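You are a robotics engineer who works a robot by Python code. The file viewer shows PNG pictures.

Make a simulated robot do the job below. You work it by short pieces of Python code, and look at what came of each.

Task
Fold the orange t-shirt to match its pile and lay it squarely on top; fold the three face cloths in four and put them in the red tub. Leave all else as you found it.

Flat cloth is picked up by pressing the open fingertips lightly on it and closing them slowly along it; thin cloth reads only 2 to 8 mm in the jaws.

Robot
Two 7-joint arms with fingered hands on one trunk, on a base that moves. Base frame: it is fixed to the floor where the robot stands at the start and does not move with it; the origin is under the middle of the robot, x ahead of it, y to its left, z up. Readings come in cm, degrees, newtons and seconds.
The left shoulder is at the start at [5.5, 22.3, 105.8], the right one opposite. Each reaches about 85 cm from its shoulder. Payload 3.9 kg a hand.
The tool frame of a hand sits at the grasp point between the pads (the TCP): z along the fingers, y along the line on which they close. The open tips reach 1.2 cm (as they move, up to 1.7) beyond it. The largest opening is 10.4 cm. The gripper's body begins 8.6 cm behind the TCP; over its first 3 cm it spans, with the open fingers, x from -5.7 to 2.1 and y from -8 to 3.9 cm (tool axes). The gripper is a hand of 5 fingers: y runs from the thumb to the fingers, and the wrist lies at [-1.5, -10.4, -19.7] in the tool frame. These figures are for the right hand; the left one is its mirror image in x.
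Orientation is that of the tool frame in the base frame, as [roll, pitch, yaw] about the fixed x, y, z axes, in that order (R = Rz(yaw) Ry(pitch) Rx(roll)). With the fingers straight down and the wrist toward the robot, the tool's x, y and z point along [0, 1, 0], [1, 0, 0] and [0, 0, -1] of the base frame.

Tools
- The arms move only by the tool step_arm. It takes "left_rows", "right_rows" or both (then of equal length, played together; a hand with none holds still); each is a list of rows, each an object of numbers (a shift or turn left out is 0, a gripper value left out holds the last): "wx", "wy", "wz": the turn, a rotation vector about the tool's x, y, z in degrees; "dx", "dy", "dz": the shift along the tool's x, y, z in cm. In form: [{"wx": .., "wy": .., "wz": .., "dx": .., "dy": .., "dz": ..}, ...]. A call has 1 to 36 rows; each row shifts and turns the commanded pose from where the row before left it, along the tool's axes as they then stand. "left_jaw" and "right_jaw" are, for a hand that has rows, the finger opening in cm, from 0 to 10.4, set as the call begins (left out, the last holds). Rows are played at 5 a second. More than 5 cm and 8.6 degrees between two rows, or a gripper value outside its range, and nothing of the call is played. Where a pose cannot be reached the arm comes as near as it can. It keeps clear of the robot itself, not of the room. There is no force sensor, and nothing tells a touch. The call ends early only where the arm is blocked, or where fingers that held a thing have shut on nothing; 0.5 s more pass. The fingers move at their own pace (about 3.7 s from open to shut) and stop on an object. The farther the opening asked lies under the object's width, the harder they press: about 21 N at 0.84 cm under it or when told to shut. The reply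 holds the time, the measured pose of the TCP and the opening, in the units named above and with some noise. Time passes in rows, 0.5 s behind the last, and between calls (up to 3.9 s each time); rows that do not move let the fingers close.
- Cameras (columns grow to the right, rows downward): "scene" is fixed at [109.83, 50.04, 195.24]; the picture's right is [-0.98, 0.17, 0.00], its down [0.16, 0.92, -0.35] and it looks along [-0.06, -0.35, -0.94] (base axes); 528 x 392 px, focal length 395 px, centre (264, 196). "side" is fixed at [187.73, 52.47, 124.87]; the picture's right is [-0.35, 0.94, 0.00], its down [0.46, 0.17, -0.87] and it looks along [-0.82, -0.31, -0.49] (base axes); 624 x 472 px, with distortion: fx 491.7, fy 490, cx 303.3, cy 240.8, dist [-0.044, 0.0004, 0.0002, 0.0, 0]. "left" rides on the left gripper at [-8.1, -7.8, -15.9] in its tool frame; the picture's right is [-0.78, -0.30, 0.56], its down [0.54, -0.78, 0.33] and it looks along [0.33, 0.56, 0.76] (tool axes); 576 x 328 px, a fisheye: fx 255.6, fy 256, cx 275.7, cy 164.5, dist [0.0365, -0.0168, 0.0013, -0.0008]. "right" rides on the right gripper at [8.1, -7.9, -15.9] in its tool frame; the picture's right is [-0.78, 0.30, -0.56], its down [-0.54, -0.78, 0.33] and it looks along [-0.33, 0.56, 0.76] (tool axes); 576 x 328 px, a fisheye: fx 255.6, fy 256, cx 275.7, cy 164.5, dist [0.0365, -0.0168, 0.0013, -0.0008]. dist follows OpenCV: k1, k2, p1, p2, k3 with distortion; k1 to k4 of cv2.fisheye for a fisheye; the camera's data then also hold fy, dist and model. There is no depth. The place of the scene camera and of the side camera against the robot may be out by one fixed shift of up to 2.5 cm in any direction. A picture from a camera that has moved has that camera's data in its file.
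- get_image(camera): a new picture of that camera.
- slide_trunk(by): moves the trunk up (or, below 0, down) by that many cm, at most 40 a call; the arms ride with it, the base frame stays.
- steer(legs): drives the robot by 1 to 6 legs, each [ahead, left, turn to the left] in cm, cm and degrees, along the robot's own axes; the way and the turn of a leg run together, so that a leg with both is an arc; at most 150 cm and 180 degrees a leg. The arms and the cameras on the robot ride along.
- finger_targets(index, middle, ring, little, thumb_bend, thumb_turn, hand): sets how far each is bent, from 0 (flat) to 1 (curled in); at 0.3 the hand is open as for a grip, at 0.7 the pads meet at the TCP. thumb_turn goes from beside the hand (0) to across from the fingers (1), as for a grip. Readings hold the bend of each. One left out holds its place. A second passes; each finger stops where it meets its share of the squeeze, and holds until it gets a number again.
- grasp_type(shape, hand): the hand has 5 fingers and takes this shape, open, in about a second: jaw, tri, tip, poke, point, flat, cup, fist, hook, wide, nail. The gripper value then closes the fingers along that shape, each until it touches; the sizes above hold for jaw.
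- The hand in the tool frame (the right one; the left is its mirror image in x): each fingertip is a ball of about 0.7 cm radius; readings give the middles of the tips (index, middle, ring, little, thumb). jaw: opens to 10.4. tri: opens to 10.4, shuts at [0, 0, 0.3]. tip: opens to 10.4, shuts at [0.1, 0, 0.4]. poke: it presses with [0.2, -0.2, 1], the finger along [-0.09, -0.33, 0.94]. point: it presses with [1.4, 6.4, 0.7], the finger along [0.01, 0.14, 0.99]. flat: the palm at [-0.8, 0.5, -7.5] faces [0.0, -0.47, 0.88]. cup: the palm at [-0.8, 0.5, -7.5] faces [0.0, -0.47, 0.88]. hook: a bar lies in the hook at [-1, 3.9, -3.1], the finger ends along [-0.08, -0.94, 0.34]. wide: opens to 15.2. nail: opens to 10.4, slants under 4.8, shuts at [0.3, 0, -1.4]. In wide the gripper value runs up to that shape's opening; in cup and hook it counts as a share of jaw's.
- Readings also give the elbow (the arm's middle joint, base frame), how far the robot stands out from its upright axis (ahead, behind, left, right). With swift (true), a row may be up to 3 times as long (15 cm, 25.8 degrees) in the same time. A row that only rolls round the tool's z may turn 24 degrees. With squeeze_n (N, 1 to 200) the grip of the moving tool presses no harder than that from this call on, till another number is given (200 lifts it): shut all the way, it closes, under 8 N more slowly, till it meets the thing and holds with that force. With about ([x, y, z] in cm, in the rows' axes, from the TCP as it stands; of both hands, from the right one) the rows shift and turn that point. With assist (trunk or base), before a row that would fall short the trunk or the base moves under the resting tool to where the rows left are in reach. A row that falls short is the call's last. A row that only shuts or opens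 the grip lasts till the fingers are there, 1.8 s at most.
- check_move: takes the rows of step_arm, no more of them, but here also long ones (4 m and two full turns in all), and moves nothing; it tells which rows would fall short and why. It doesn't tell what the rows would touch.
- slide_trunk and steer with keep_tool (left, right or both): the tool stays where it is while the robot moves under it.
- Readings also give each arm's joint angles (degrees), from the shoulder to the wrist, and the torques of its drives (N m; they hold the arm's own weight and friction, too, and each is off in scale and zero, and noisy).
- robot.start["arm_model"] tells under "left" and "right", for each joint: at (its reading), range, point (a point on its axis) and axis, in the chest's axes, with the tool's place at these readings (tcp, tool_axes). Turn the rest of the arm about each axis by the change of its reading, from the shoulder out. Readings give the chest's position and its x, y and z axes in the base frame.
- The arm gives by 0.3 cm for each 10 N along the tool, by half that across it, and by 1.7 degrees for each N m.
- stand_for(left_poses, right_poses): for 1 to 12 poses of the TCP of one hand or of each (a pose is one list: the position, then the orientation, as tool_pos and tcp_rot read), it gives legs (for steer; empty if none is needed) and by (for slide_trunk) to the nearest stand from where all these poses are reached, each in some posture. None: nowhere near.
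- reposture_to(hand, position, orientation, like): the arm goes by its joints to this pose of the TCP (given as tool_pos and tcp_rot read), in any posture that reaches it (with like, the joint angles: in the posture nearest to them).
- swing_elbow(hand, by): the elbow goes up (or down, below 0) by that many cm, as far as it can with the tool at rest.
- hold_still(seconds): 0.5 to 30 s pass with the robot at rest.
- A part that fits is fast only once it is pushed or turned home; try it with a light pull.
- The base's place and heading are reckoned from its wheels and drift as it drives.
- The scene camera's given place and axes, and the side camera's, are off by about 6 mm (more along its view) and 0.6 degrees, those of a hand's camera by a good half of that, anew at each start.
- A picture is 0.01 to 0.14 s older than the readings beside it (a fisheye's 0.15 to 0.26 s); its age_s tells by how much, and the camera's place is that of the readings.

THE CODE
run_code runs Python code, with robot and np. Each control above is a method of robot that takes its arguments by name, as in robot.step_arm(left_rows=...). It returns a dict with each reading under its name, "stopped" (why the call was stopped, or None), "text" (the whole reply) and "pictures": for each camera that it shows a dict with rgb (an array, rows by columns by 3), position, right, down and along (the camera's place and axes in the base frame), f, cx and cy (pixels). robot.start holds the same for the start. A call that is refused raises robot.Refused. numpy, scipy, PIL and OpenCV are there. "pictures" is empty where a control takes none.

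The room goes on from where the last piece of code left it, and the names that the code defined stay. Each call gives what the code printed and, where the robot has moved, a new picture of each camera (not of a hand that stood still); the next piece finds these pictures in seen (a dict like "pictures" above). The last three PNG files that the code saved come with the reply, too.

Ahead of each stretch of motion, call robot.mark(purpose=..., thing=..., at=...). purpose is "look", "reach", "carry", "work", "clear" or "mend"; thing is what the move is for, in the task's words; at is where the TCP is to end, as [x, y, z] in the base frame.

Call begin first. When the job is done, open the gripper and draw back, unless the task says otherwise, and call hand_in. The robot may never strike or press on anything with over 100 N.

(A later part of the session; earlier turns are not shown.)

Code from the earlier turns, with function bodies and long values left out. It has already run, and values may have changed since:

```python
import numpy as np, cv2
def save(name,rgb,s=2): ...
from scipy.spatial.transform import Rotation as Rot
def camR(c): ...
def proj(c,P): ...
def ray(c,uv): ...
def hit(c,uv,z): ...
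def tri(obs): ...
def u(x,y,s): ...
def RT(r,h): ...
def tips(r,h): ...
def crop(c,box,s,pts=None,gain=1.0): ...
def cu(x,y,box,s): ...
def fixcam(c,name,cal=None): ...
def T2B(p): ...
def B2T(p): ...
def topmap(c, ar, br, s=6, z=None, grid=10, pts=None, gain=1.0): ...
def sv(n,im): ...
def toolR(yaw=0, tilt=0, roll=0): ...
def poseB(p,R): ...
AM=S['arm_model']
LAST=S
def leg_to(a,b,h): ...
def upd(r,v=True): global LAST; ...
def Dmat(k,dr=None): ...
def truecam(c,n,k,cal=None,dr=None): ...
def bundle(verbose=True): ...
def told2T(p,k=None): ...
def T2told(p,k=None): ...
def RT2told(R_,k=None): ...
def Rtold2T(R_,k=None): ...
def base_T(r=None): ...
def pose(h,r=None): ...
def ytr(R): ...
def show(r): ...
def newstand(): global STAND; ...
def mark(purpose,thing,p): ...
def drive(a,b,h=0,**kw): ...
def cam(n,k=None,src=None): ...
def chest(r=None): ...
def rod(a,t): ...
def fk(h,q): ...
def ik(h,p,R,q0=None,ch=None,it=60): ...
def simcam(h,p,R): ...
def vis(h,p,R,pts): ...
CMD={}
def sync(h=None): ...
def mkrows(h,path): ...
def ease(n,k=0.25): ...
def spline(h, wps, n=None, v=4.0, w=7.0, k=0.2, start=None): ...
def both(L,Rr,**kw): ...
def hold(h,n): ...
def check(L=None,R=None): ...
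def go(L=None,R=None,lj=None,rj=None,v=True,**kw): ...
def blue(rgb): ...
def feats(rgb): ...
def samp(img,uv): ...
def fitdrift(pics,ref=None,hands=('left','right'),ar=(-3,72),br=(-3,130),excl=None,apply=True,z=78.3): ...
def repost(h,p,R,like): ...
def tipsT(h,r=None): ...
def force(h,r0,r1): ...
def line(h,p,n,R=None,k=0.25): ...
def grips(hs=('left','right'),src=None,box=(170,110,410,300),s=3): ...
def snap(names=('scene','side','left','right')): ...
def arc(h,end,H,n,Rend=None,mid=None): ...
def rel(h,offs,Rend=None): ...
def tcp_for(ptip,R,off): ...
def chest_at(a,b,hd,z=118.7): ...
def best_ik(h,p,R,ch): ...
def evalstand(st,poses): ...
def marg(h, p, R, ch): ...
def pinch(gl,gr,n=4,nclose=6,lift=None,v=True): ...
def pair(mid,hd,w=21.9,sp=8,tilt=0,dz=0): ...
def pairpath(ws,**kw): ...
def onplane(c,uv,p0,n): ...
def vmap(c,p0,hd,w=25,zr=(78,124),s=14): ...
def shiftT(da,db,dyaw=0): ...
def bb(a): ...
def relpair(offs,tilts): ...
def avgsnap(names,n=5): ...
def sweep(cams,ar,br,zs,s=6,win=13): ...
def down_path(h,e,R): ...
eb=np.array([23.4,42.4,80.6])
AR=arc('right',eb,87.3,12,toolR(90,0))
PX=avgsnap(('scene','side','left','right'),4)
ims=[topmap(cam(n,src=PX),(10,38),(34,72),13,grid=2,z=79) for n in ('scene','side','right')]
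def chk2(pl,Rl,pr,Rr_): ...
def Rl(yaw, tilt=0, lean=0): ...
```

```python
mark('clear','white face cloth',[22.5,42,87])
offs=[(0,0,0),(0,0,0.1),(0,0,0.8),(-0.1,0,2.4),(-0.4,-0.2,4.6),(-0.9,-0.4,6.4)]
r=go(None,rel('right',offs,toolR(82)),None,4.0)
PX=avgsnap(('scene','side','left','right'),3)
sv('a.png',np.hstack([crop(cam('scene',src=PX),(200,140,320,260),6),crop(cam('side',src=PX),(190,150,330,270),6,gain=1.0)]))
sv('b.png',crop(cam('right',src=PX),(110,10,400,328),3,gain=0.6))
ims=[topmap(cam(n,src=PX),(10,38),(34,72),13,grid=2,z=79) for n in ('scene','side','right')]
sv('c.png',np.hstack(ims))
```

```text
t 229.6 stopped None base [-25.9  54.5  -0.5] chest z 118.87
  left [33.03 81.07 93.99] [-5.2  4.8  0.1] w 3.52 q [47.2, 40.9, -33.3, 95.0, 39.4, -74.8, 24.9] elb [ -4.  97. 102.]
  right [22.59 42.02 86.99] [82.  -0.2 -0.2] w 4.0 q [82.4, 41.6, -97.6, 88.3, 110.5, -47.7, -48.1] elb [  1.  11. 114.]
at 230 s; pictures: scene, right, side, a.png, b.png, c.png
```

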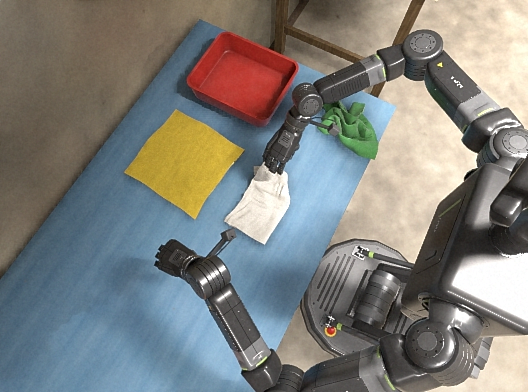

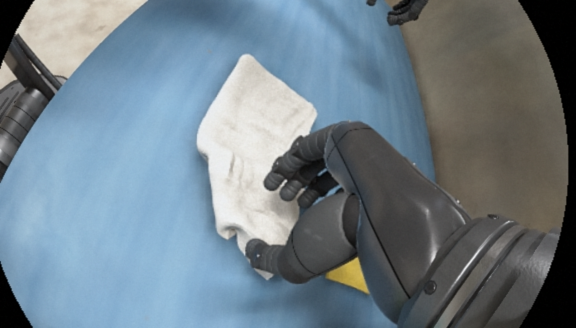

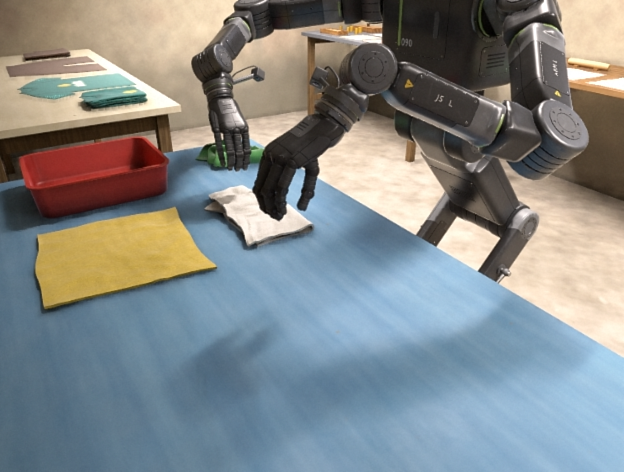

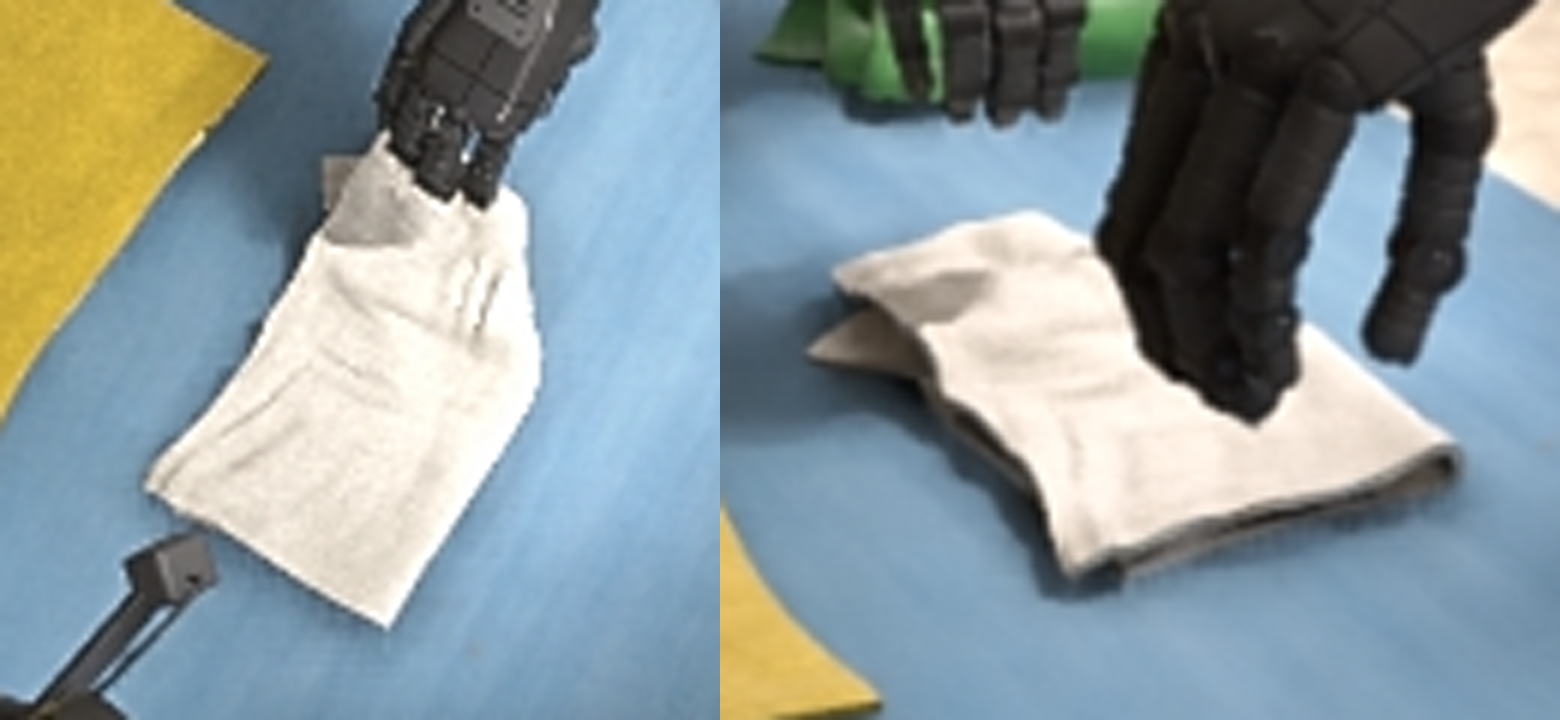

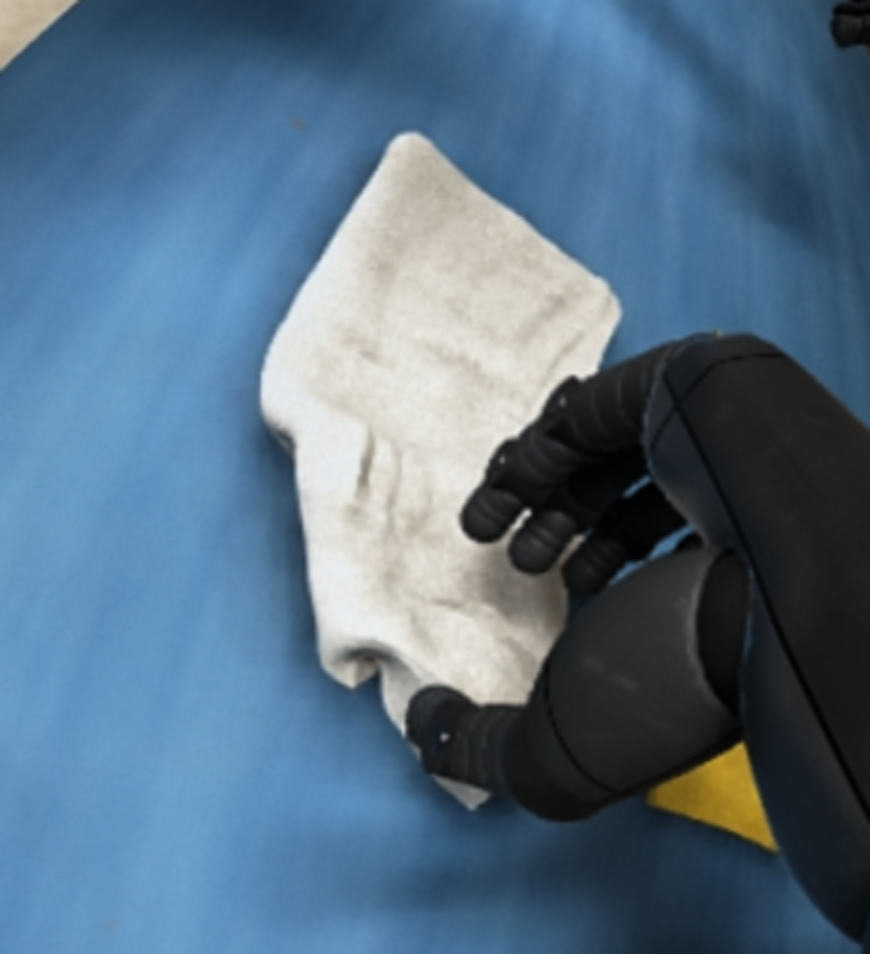

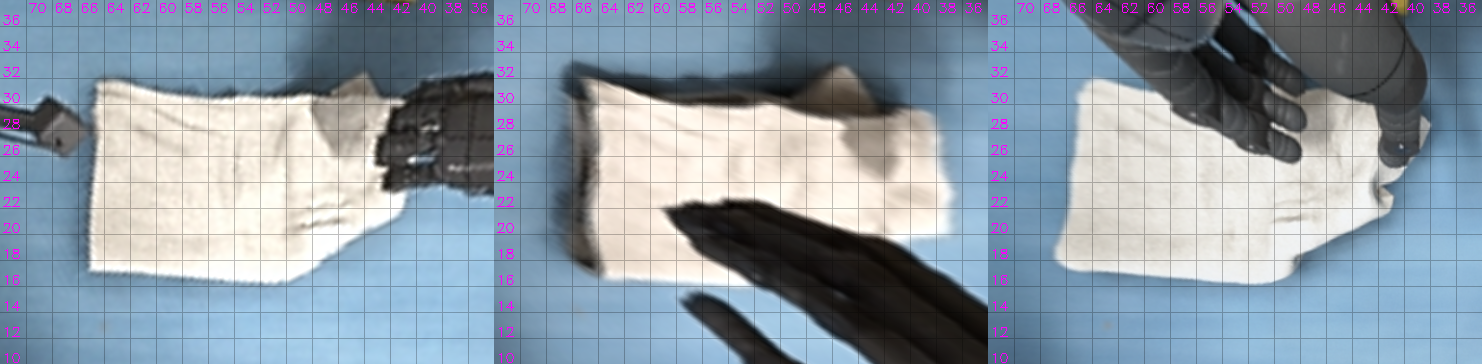

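```python
def ev(st,poses):
    ch=chest_at(*st); s=[]
    for nm,h,p,R in poses:
        q,e,el=best_ik(h,p,R,ch); lim=np.array(AM[h]['range']); m=min((q-lim[:,0]).min(),(lim[:,1]-q).min())
        s.append('%s:%.1f/m%d/q4=%d'%(nm,e,m,q[3]))
    print(st,' '.join(s))
PS=[('cL','left',[29,63,79.2],Rl(-5)),('cR','right',[27,42,79.2],Rl(5)),
 ('hL','left',[36,61,107],Rl(-5,10)),('hR','right',[36,37.5,107],Rl(5,10)),
 ('bL','left',[17,61,88],Rl(-5)),('bR','right',[17,37.5,88],Rl(5)),
 ('yL','left',[43,65.5,79.2],Rl(-5)),('yR','right',[41,42.3,79.2],Rl(5)),
 ('dL','left',[24,50,79.2],Rl(-90)),('dR','right',[34,50,79.2],Rl(90)),
 ('rimL','left',[42.5,29,91],Rl(-90,0,15)),('rimR','right',[52.6,29,91],Rl(90,0,15)),
 ('eL','left',[42.5,15.5,81],Rl(-90,0,15)),('eR','right',[52.6,15.5,81],Rl(90,0,15)),
 ('uL','left',[42.5,15.5,91],Rl(-90,0,15)),('uR','right',[52.6,15.5,91],Rl(90,0,15)),
 ('g1','right',[19,12,80],Rl(0)),('g2','right',[9,8,80],Rl(0,-20)),('g3','left',[18,22,80],Rl(-60))]
for st in [(-14,35,0,118.9),(-14,35,0,112),(-14,35,0,107),(-15,33,0,112),(-16,33,0,107),(-14,35,-6,112)]:
    ev(st,PS)
print(LAST['text'][:1500])
```

```text
(-14, 35, 0, 118.9) cL:0.0/m29/q4=114 cR:0.0/m25/q4=98 hL:0.0/m25/q4=118 hR:0.0/m10/q4=105 bL:1.8/m3/q4=141 bR:0.0/m3/q4=128 yL:0.0/m61/q4=82 yR:0.0/m23/q4=68 dL:0.0/m41/q4=102 dR:0.0/m19/q4=53 rimL:0.0/m34/q4=67 rimR:0.0/m28/q4=30 eL:0.0/m3/q4=22 eR:1.7/m13/q4=15 uL:0.0/m11/q4=40 uR:0.0/m26/q4=28 g1:0.0/m9/q4=134 g2:0.0/m3/q4=140 g3:0.0/m34/q4=105
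(-14, 35, 0, 112) cL:0.0/m18/q4=125 cR:0.0/m12/q4=108 hL:0.0/m24/q4=118 hR:0.0/m4/q4=105 bL:4.7/m3/q4=141 bR:0.0/m4/q4=134 yL:0.0/m50/q4=93 yR:0.0/m24/q4=80 dL:0.0/m30/q4=113 dR:0.0/m25/q4=68 rimL:0.0/m39/q4=75 rimR:0.0/m36/q4=46 eL:0.0/m13/q4=47 eR:0.0/m37/q4=39 uL:0.0/m15/q4=52 uR:0.0/m36/q4=45 g1:2.2/m3/q4=141 g2:3.7/m3/q4=141 g3:0.0/m28/q4=115
(-14, 35, 0, 107) cL:0.0/m12/q4=131 cR:0.0/m3/q4=113 hL:0.0/m16/q4=116 hR:0.0/m4/q4=103 bL:5.5/m3/q4=141 bR:0.0/m4/q4=136 yL:0.0/m43/q4=100 yR:0.0/m23/q4=86 dL:0.0/m24/q4=119 dR:0.0/m28/q4=75 rimL:0.0/m40/q4=79 rimR:0.0/m42/q4=53 eL:0.0/m16/q4=56 eR:0.0/m40/q4=51 uL:0.0/m16/q4=57 uR:0.0/m32/q4=52 g1:4.7/m3/q4=141 g2:5.6/m3/q4=141 g3:0.0/m23/q4=120
(-15, 33, 0, 112) cL:0.0/m21/q4=122 cR:0.0/m13/q4=103 hL:0.0/m27/q4=115 hR:0.0/m4/q4=100 bL:3.5/m3/q4=141 bR:0.0/m4/q4=129 yL:0.0/m53/q4=90 yR:0.0/m21/q4=74 dL:0.0/m33/q4=110 dR:0.0/m21/q4=61 rimL:0.0/m40/q4=74 rimR:0.0/m34/q4=39 eL:0.0/m16/q4=48 eR:0.0/m31/q4=33 uL:0.0/m18/q4=53 uR:0.0/m36/q4=41 g1:1.6/m3/q4=141 g2:3.5/m3/q4=141 g3:0.0/m27/q4=116
(-16, 33, 0, 107) cL:0.0/m17/q4=126 cR:0.0/m6/q4=107 hL:0.0/m19/q4=111 hR:0.0/m4/q4=96 bL:3.8/m3/q4=141 bR:0.0/m3/q4=130 yL:0.0/m49/q4=94 yR:0.0/m21/q4=78 dL:0.0/m29/q4=114 dR:0.0/m22/q4=65 rimL:0.0/m41/q4=75 rimR:0.0/m35/q4=41 eL:0.0/m18/q4=53 eR:0.0/m39/q4=41 uL:0.0/m18/q4=54 uR:0.0/m32/q4=42 g1:3.4/m3/q4=141 g2:4.8/m3/q4=141 g3:0.0/m23/q4=120
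(-14, 35, -6, 112) cL:0.0/m14/q4=129 cR:0.0/m15/q4=104 hL:0.0/m21/q4=122 hR:0.0/m6/q4=100 bL:6.0/m3/q4=141 bR:0.0/m3/q4=130 yL:0.0/m44/q4=99 yR:0.0/m17/q4=73 dL:0.0/m25/q4=118 dR:0.0/m17/q4=59 rimL:0.0/m48/q4=83 rimR:0.0/m24/q4=30 eL:0.0/m23/q4=57 eR:0.0/m14/q4=16 uL:0.0/m25/q4=62 uR:0.0/m27/q4=29 g1:0.5/m3/q4=141 g2:2.3/m3/q4=141 g3:0.0/m24/q4=119
t: 229.6
left_tool_pos: [124.13, 26.0, 93.99]
left_tcp_rot: [175.2, -0.1, 47.1]
left_grip_width: 3.52
left_shape: jaw
left_bend: [0.56, 0.56, 0.56, 0.57, 0.56, 1.0]
left_fingertips: [[-0.56, 2.48, 0.38], [1.06, 2.56, 0.43], [2.85, 2.48, 0.13], [4.32, 2.7, -1.21], [-0.07, -2.58, 0.28]]
left_joint angles: [47.2, 40.9, -33.3, 95.0, 39.4, -74.8, 24.9]
left_joint torques: [13.1, 3.68, 4.42, 3.64, -0.28, 0.64, -0.08]
left_elbow: [104.4, 61.2, 102.1]
right_tool_pos: [92.0, 1.48, 86.99]
right_tcp_rot: [-179.8, 0.2, 134.3]
right_grip_width: 4.0
right_shape: jaw
right_bend: [0.55, 0.55, 0.55, 0.54, 0.55, 1.0]
right_fingertips: [[0.63, 2.71, 0.32], [-1.14, 2.68, 0.4], [-2.69, 2.65, 0.04], [-4.33, 3.0, -1.18], [0.02, -2.77, 0.34]]
right_joint angles: [82.4, 41.6, -97.6, 88.3, 110.5, -47.7, -48.1]
right_joint torques: [13.94, -0.35, 7.4, -0.09, 0.52, 0.43, -0.06]
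right_elbow: [56.2, -9.71, 114.4]
right joints allow a turn about the tool's z of: [20.0, -140.0]
trunk travel left (down, up): [-30.3, 8.8]
robot x, y, heading: [61.25, 41.03, -38.2]
stands out: [64.0, 36.0, 51.0, 50.0]
chest position: [59.69, 41.86, 118.87]
chest axes: [[0.7843, -0.6196, -0.0312], [0.6199, 0.7847, -0.0003], [0.0247, -0.0191, 0.9995]]
at 230 s; pictures: none, as the robot has not moved
```

```python
mark('mend','white face cloth',pose('right')[0])
r=drive(-15,35.5,0,keep_tool='both'); print(r['stopped'])
r=upd(robot.slide_trunk(by=-7,keep_tool='both')); sync()
PX=avgsnap(('scene','side','left','right'),3)
ims=[topmap(cam(n,src=PX),(0,72),(20,80),7,grid=10,z=78.5) for n in ('scene','left','right')]
sv('c.png',np.hstack(ims))
```

```text
t 234.7 stopped None base [-14.9  35.6  -0. ] chest z 118.88
  left [32.94 81.2  93.99] [-5.2  4.9  0. ] w 3.52 q [17.3, 75.8, -14.3, 101.0, 69.2, -53.0, 11.4] elb [ -9.  89. 111.]
  right [22.46 42.15 87.03] [82.1 -0.3 -0.1] w 4.0 q [88.1, 20.8, -107.8, 104.4, 78.3, -35.8, 5.3] elb [ 18.   3. 116.]
None
t 236.6 stopped None base [-14.9  35.6  -0. ] chest z 111.88
  left [32.93 81.25 94.03] [-5.2  4.9  0. ] w 3.52 q [20.1, 84.2, -7.7, 105.2, 77.6, -57.5, 13.0] elb [ -8.  90. 109.]
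  right [22.47 42.17 87.05] [82.1 -0.3 -0.1] w 4.0 q [98.2, 22.8, -102.1, 111.5, 82.9, -42.3, 9.2] elb [ 20.   2. 113.]
at 237 s; pictures: scene, side, c.png
```

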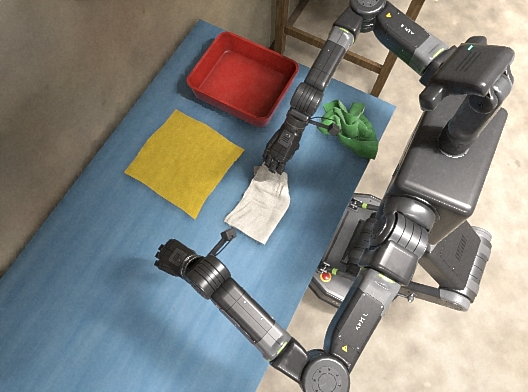

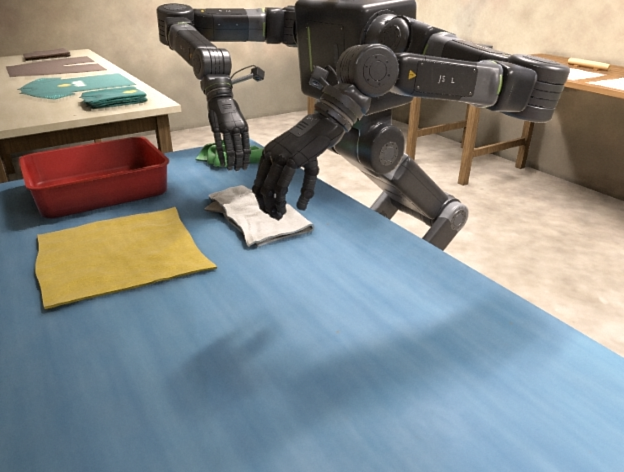

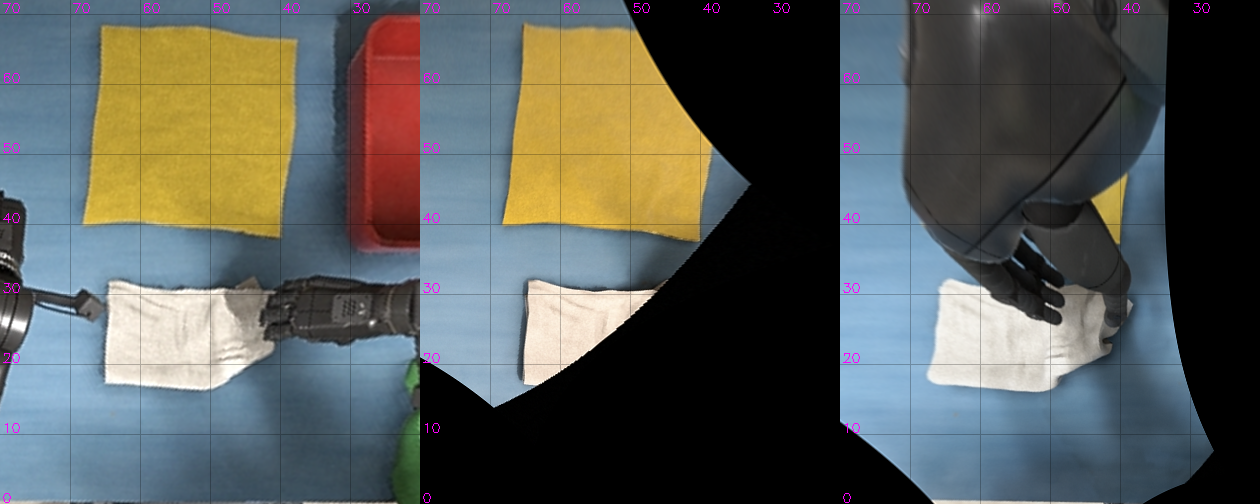

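```python
RL=toolR(-5); RR=toolR(8)
pl=np.array([28.3,62.9,83.0]); pr=np.array([25.5,41.3,84.5])
mark('mend','white face cloth',pl)
L,Rr=both([(np.array([30,69,88.5]),toolR(-5,2)),(pl,RL)],[(np.array([24,41.5,87]),toolR(45)),(pr,RR)],w=8.2,k=0.15)
print(len(L),check(L,Rr)[:100])
r=go(L,Rr,2.8,3.0)
PX=avgsnap(('scene','side','left','right'),3)
fitdrift(PX,br=(-3,100),excl=lambda A,B:(A<34)&(B<52),apply=False)
tp=np.vstack([tipsT('left'),tipsT('right')])
ims=[topmap(cam(n,src=PX),(12,40),(34,72),16,grid=2,z=79,pts=tp) for n in ('left','right')]
sv('c.png',np.hstack(ims))
sv('a.png',grips(src=PX,box=(130,110,410,328),s=3))
```

```text
11 every row is in reach
left fingertips at the last pose, as now bent (base frame): [[110.7, 12.2, 82.
t 239.3 stopped None base [-14.9  35.6  -0. ] chest z 111.76
  left [28.34 62.81 82.94] [-4.9 -0.1 -0.1] w 2.69 q [26.2, 60.1, -26.9, 127.8, 41.3, -76.5, 42.1] elb [-3. 85. 96.]
  right [25.55 41.24 84.47] [ 7.9 -0.  -0.1] w 3.01 q [91.1, 10.6, -100.0, 114.8, 45.0, -87.9, 100.5] elb [ 21.   9. 109.]
code21:32: RuntimeWarning: Mean of empty slice.
  print('drift',DR[STAND].round(2),'->',d.round(2),cnt,'rms',np.sqrt((E**2).mean()).round(3))
numpy/_core/_methods.py:144: RuntimeWarning: invalid value encountered in divide
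  ret = ret.dtype.type(ret / rcount)
drift [ 1.24  0.89 -0.41] -> [ 1.24  0.89 -0.41] {'left': 0, 'right': 0} rms nan
at 239 s; pictures: scene, right, left, side, c.png, a.png
```

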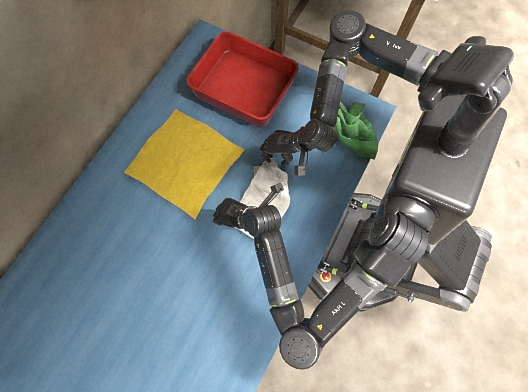

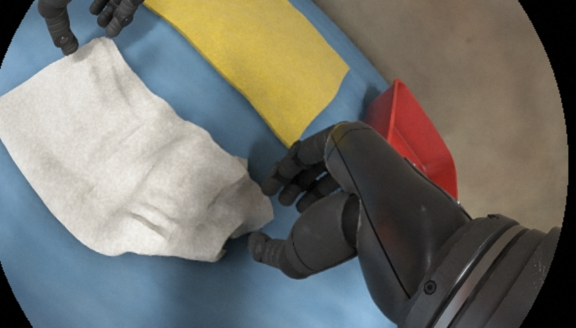

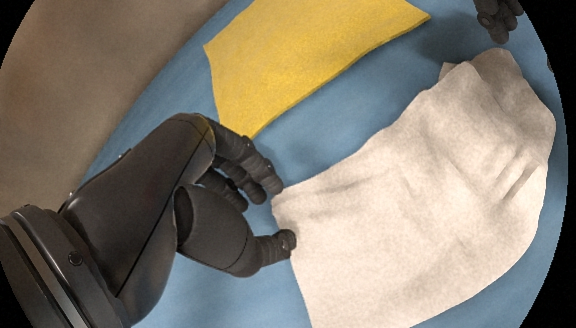

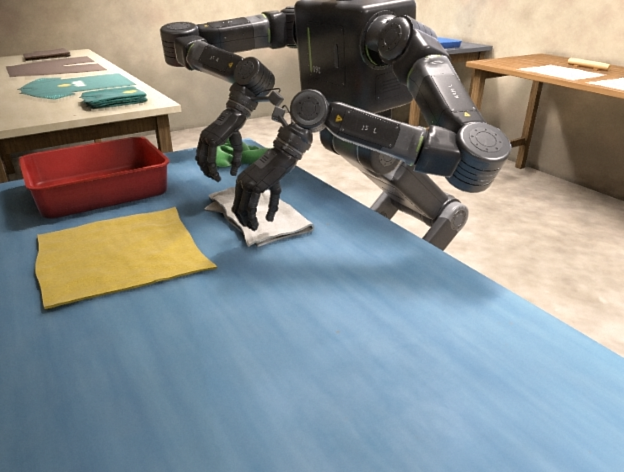

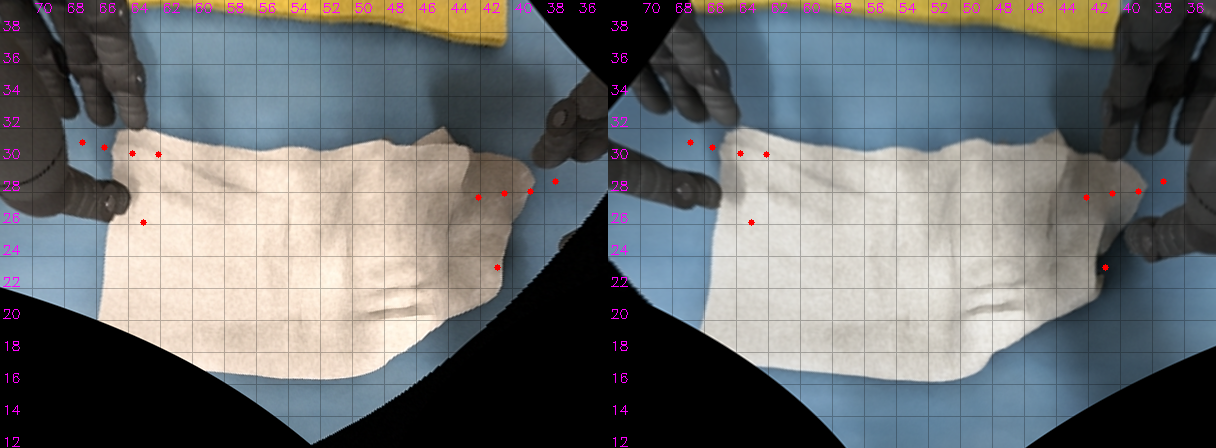

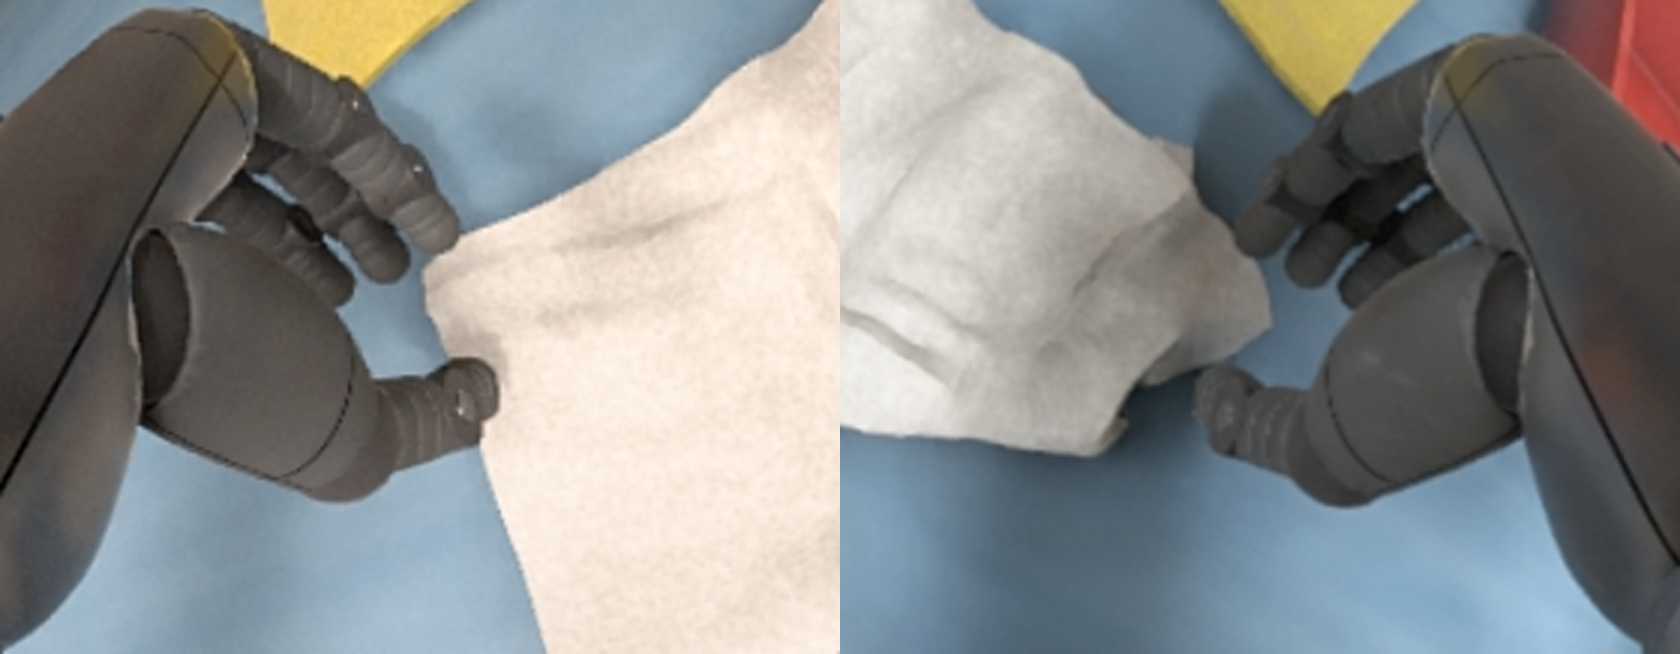

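```python
gl=np.array([28.6,63.0,79.1]); gr=np.array([27.0,41.7,79.1])
L=spline('left',[(gl+[0,0,1.8],toolR(-5)),(gl,toolR(-5))],n=4); Rr=spline('right',[(gr+[0,0,2.5],toolR(3)),(gr,toolR(2))],n=4)
r=go(L,Rr,v=False)
print(tipsT('left').round(2),tipsT('right').round(2))
r=go(hold('left',4),hold('right',4),0,0)
print(r['left_fingertips'],r['right_fingertips'])
PX=snap()
sv('a.png',grips(src=PX,box=(130,110,410,328),s=3))
sv('b.png',crop(cam('side',src=PX),(170,130,370,280),5))
```

```text
off left [ 0.01 -0.11  0.46]
  off right [-0.03 -0.01  0.42]
[[30.6  62.2  79.12]
 [30.69 63.8  79.19]
 [31.02 65.58 79.46]
 [31.32 66.95 80.84]
 [26.38 63.11 79.22]] [[29.14 42.32 79.13]
 [29.18 40.55 79.09]
 [29.18 39.06 79.57]
 [29.64 37.45 80.69]
 [24.82 41.46 79.22]]
t 243.5 stopped None base [-14.9  35.6  -0. ] chest z 111.79
  left [28.52 62.95 79.56] [-4.9 -0.  -0.1] w 0.0 q [22.5, 58.8, -28.6, 124.6, 36.9, -71.6, 41.5] elb [-4. 85. 95.]
  right [26.9  41.74 79.5 ] [2.  0.2 0.1] w 0.0 q [85.8, 7.6, -103.9, 107.4, 39.8, -86.9, 105.0] elb [ 21.  10. 106.]
  off left [-0.08 -0.05  0.46]
  off right [-0.1   0.04  0.4 ]
[[-0.64, 0.11, 0.27], [1.17, -0.2, 0.31], [2.74, 0.06, -0.08], [4.35, 0.11, -1.23], [-0.09, -1.33, 0.34]] [[0.74, 0.22, 0.37], [-1.31, 0.08, 0.3], [-2.72, -0.13, 0.02], [-4.29, 0.25, -1.24], [-0.06, -1.09, 0.27]]
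at 244 s; pictures: scene, right, left, side, a.png, b.png
```

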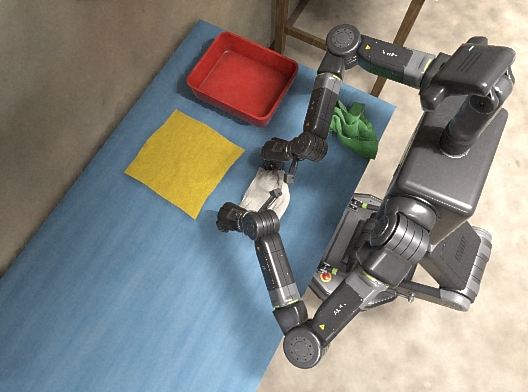

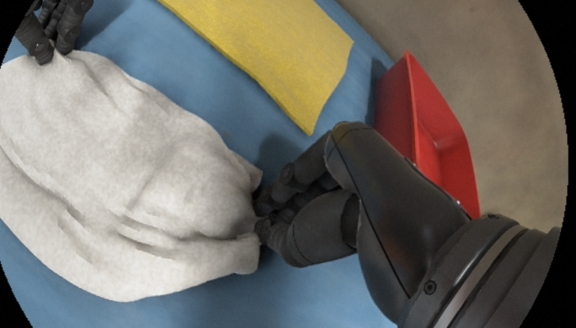

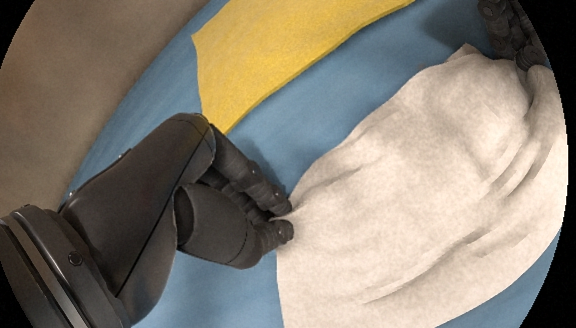

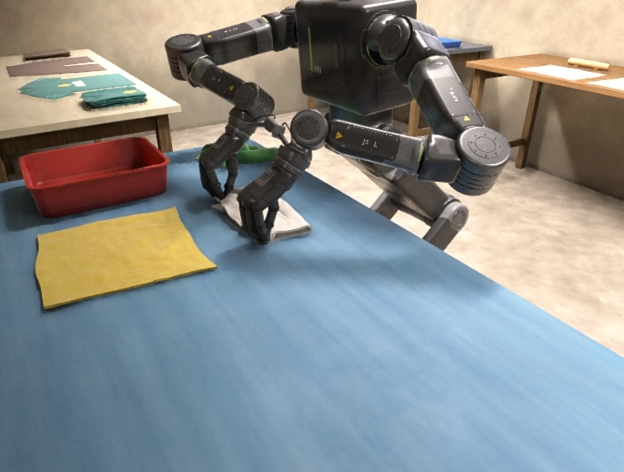

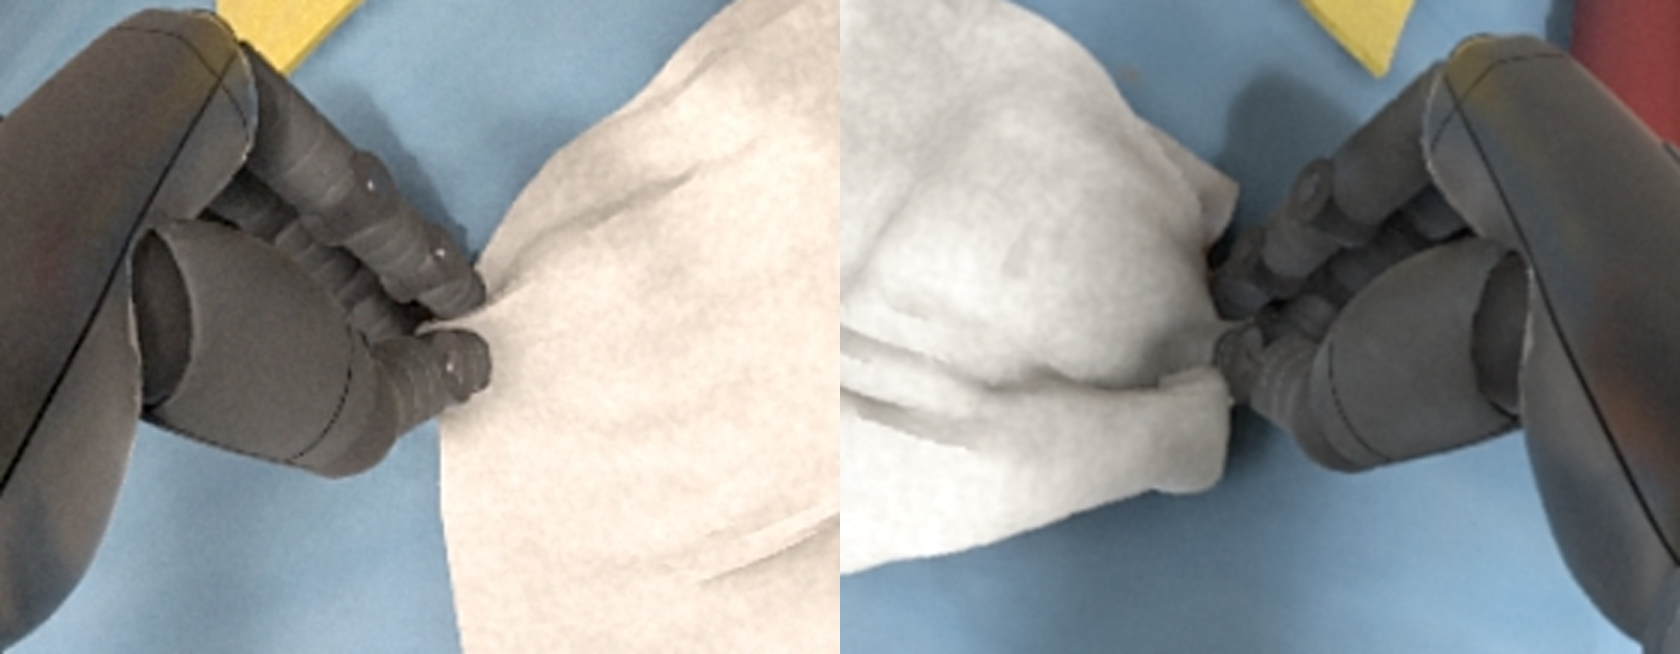

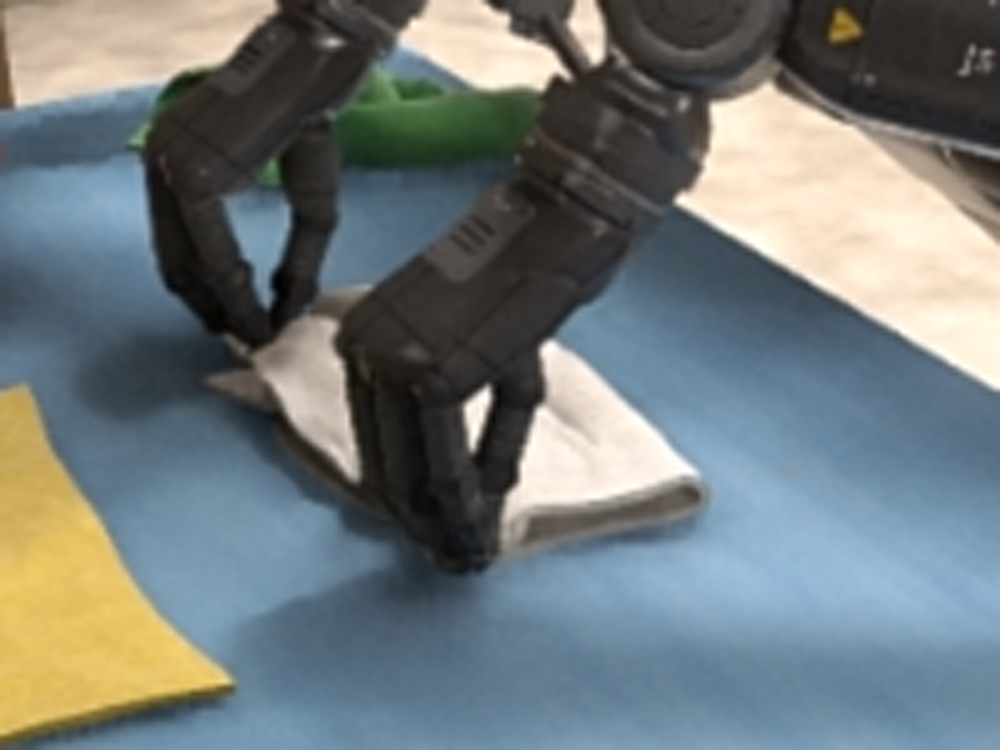

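```python
mark('mend','white face cloth',[39,62,105])
L,Rr=pairpath([((27.7,52.2,84),0,22.0,5,0),((29,51.8,94),0,23.0,5,2),((34,51,103),0,23.0,5,6),((39.5,50.5,105.5),0,23.0,5,8)],v=3.6)
print(len(L),check(L,Rr)[:100])
r=go(L,Rr)
PX=snap()
sv('b.png',crop(cam('side',src=PX),(120,20,420,280),3))
```

```text
11 every row is in reach
left fingertips at the last pose, as now bent (base frame): [[117.2, 6.2, 105.
t 246.2 stopped None base [-14.9  35.6  -0. ] chest z 111.89
  left [ 39.5   61.92 105.48] [-5.   7.7 -0. ] w 0.0 q [69.7, 45.2, -29.7, 108.2, 52.2, -98.1, 31.1] elb [ 11.  80. 103.]
  right [ 39.53  38.98 105.55] [ 5.1  8.  -0.2] w 0.0 q [108.7, 13.8, -84.7, 93.8, 60.2, -85.8, 74.9] elb [ 20.   7. 119.]
at 247 s; pictures: scene, right, left, side, b.png
```

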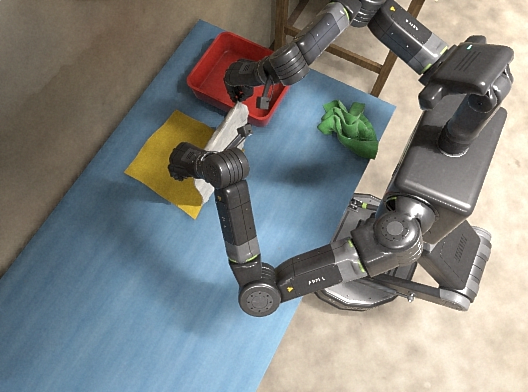

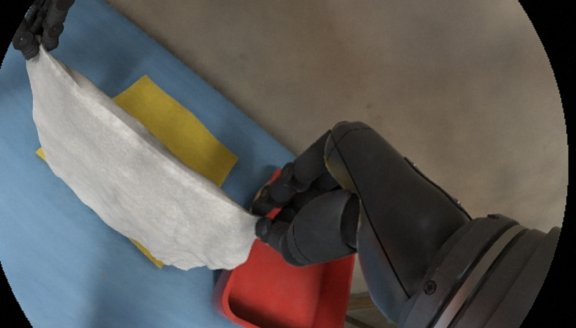

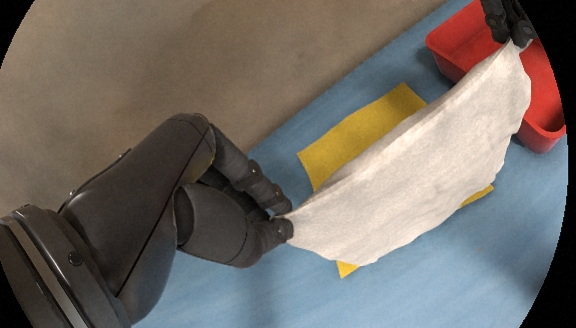

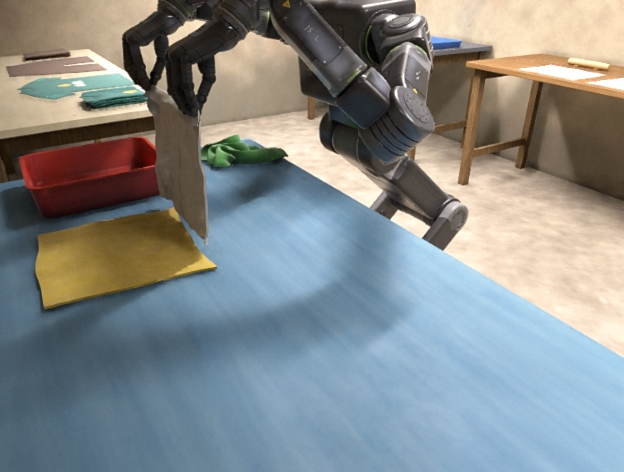

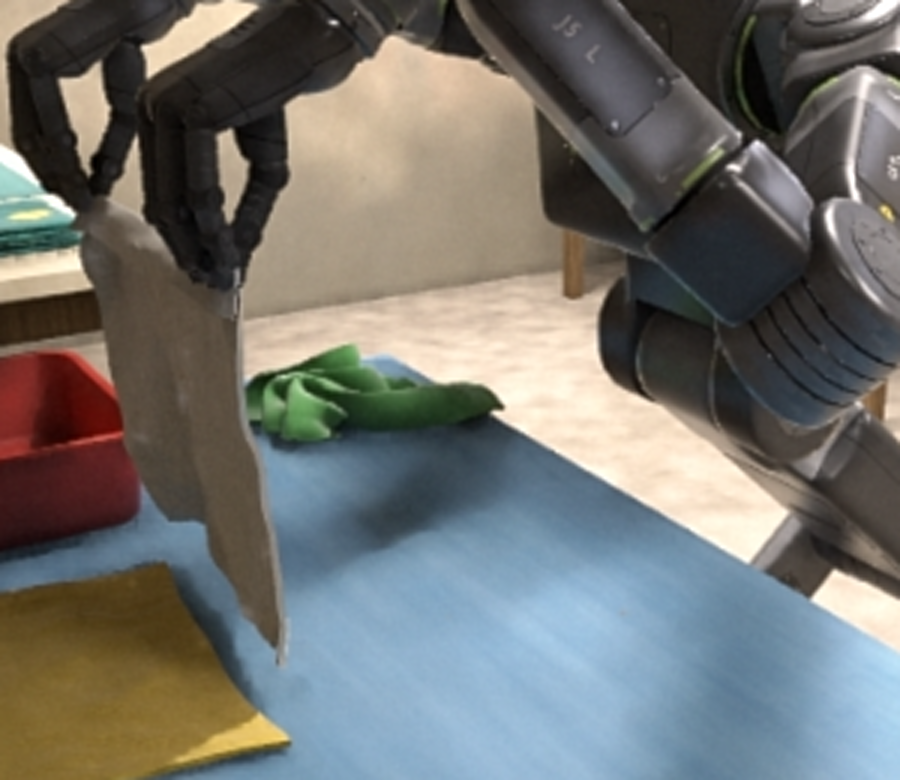

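```python
mark('work','white face cloth',[21.8,62,88.6])
L,Rr=pairpath([((38.3,50.5,102.6),0,23.0,5,6),((34.5,50.5,100.2),0,23.0,5,3),((28.5,50.5,95.5),0,23.0,5,-3),((21.8,50.5,88.6),0,23.0,5,-10)],v=2.6)
print(len(L),check(L,Rr)[:200])
r=go(L,Rr)
PX=snap()
sv('b.png',crop(cam('side',src=PX),(150,100,400,280),4))
ims=[topmap(cam(n,src=PX),(12,44),(32,70),13,grid=2,z=78.5) for n in ('side','left','right')]
sv('c.png',np.hstack(ims))
```

```text
12 every row is in reach
left fingertips at the last pose, as now bent (base frame): [[103.2, 17.1, 88.1], [104.1, 18.7, 88.3], [105.4, 19.7, 88.6], [106.7, 20.5, 89.7], [102.4, 18.5, 88.5]]
right finger
t 250.4 stopped None base [-14.9  35.6  -0. ] chest z 111.75
  left [21.81 61.93 88.56] [-5.  -9.9 -0.3] w 0.0 q [34.4, 63.5, -23.8, 136.8, 58.4, -94.1, 47.1] elb [-2. 86. 99.]
  right [21.77 39.   88.51] [  4.9 -10.1  -0. ] w 0.0 q [94.5, 13.6, -92.5, 118.9, 61.6, -92.8, 100.0] elb [ 21.   7. 111.]
at 251 s; pictures: scene, right, left, side, b.png, c.png
```

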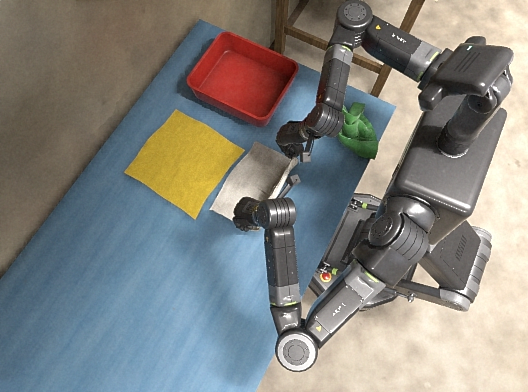

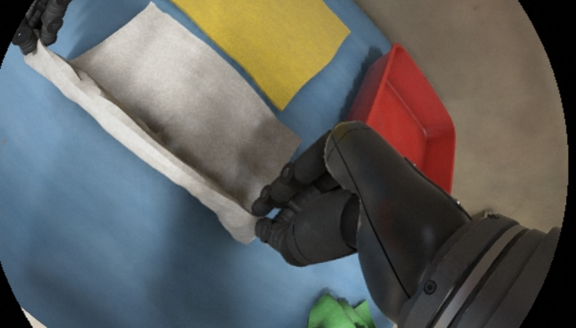

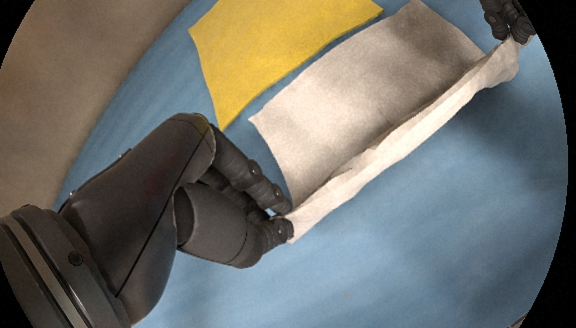

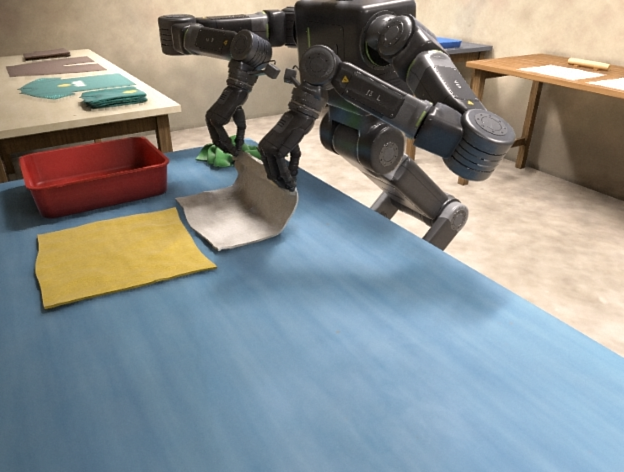

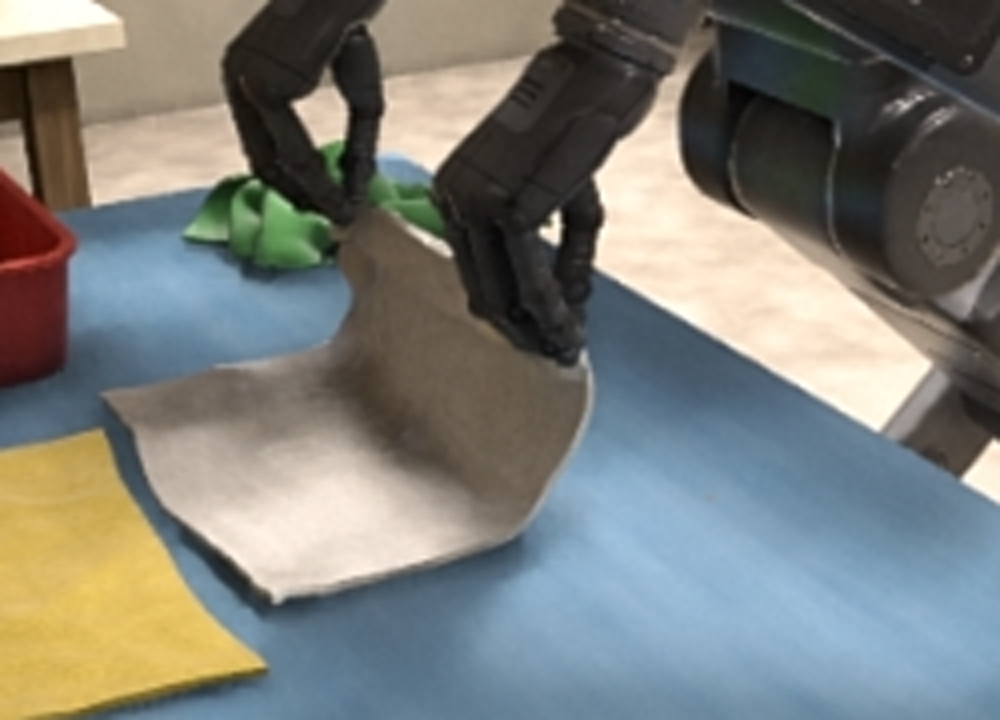

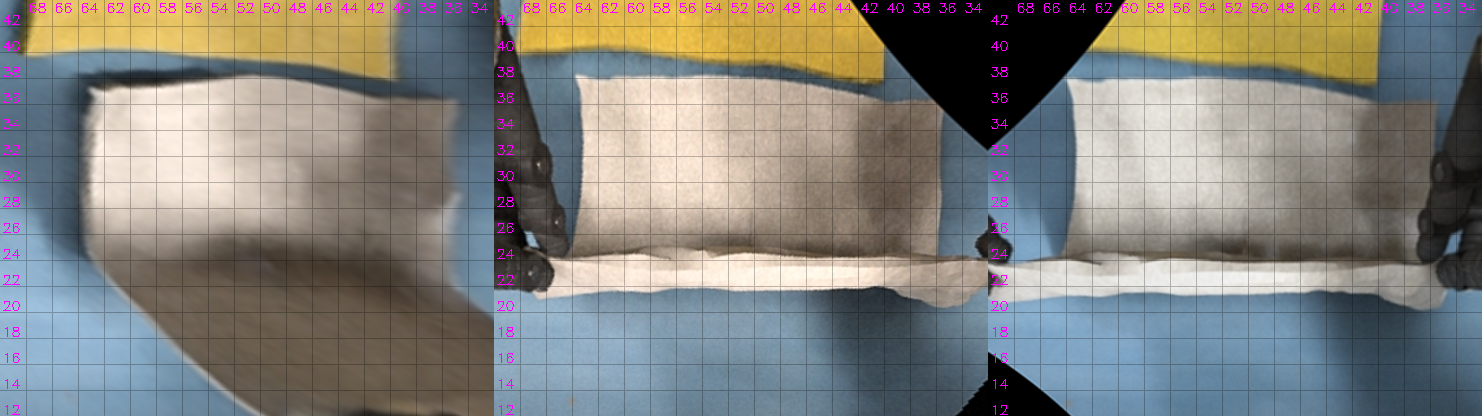

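```python
el=np.array([30.4,61.3,80.9]); er=np.array([29.1,38.3,80.9])
mark('work','white face cloth',el)
def foldwps(h,back,e,yaw,t0,t1):
    d=e-back
    return [(back,toolR(yaw,t0)),(back+[d[0]*.42,d[1]*.45,d[2]*.10],toolR(yaw,t0+(t1-t0)*.4)),(back+[d[0]*.84,d[1]*.8,d[2]*.5],toolR(yaw,t0+(t1-t0)*.8)),(e,toolR(yaw,t1))]
bl=np.array([19.3,61.7,88.4]); br_=np.array([19.2,38.7,88.4])
L0,R0_=both([(bl,toolR(-5,-17))],[(br_,toolR(5,-17))],v=1.2,w=3.5)
wl=foldwps('left',bl,el,-5,-17,10)[1:]; wr=foldwps('right',br_,er,5,-17,10)[1:]
L=L0+spline('left',wl,n=9,start=L0[-1]); Rr=R0_+spline('right',wr,n=9,start=R0_[-1])
t=check(L,Rr); print(len(L),t[:300])
if t.startswith('every'):
    r=go(L,Rr)
PX=snap()
sv('b.png',crop(cam('side',src=PX),(150,100,400,280),4))
ims=[topmap(cam(n,src=PX),(14,42),(32,70),13,grid=2,z=79) for n in ('side','left','right')]
sv('c.png',np.hstack(ims))
```

```text
12 every row is in reach
left fingertips at the last pose, as now bent (base frame): [[109.6, 11.3, 80.5], [110.5, 12.9, 80.5], [111.8, 13.9, 80.8], [112.8, 15.0, 82.1], [108.9, 12.6, 80.3]]
right fingertips at the last pose, as now bent (base frame): [[95.5, -5.0, 80.5], [94.2, -6.6, 80.6], [93.3, -7.
t 253.5 stopped None base [-14.9  35.6  -0. ] chest z 111.71
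  left [30.36 61.21 80.91] [-5.   9.9 -0. ] w 0.0 q [20.1, 57.4, -28.8, 127.8, 25.9, -66.3, 46.3] elb [-5. 85. 94.]
  right [29.04 38.35 80.91] [5.1 9.8 0.2] w 0.0 q [88.0, 14.1, -107.9, 115.0, 28.6, -86.1, 106.7] elb [ 21.   7. 107.]
at 254 s; pictures: scene, right, left, side, b.png, c.png
```

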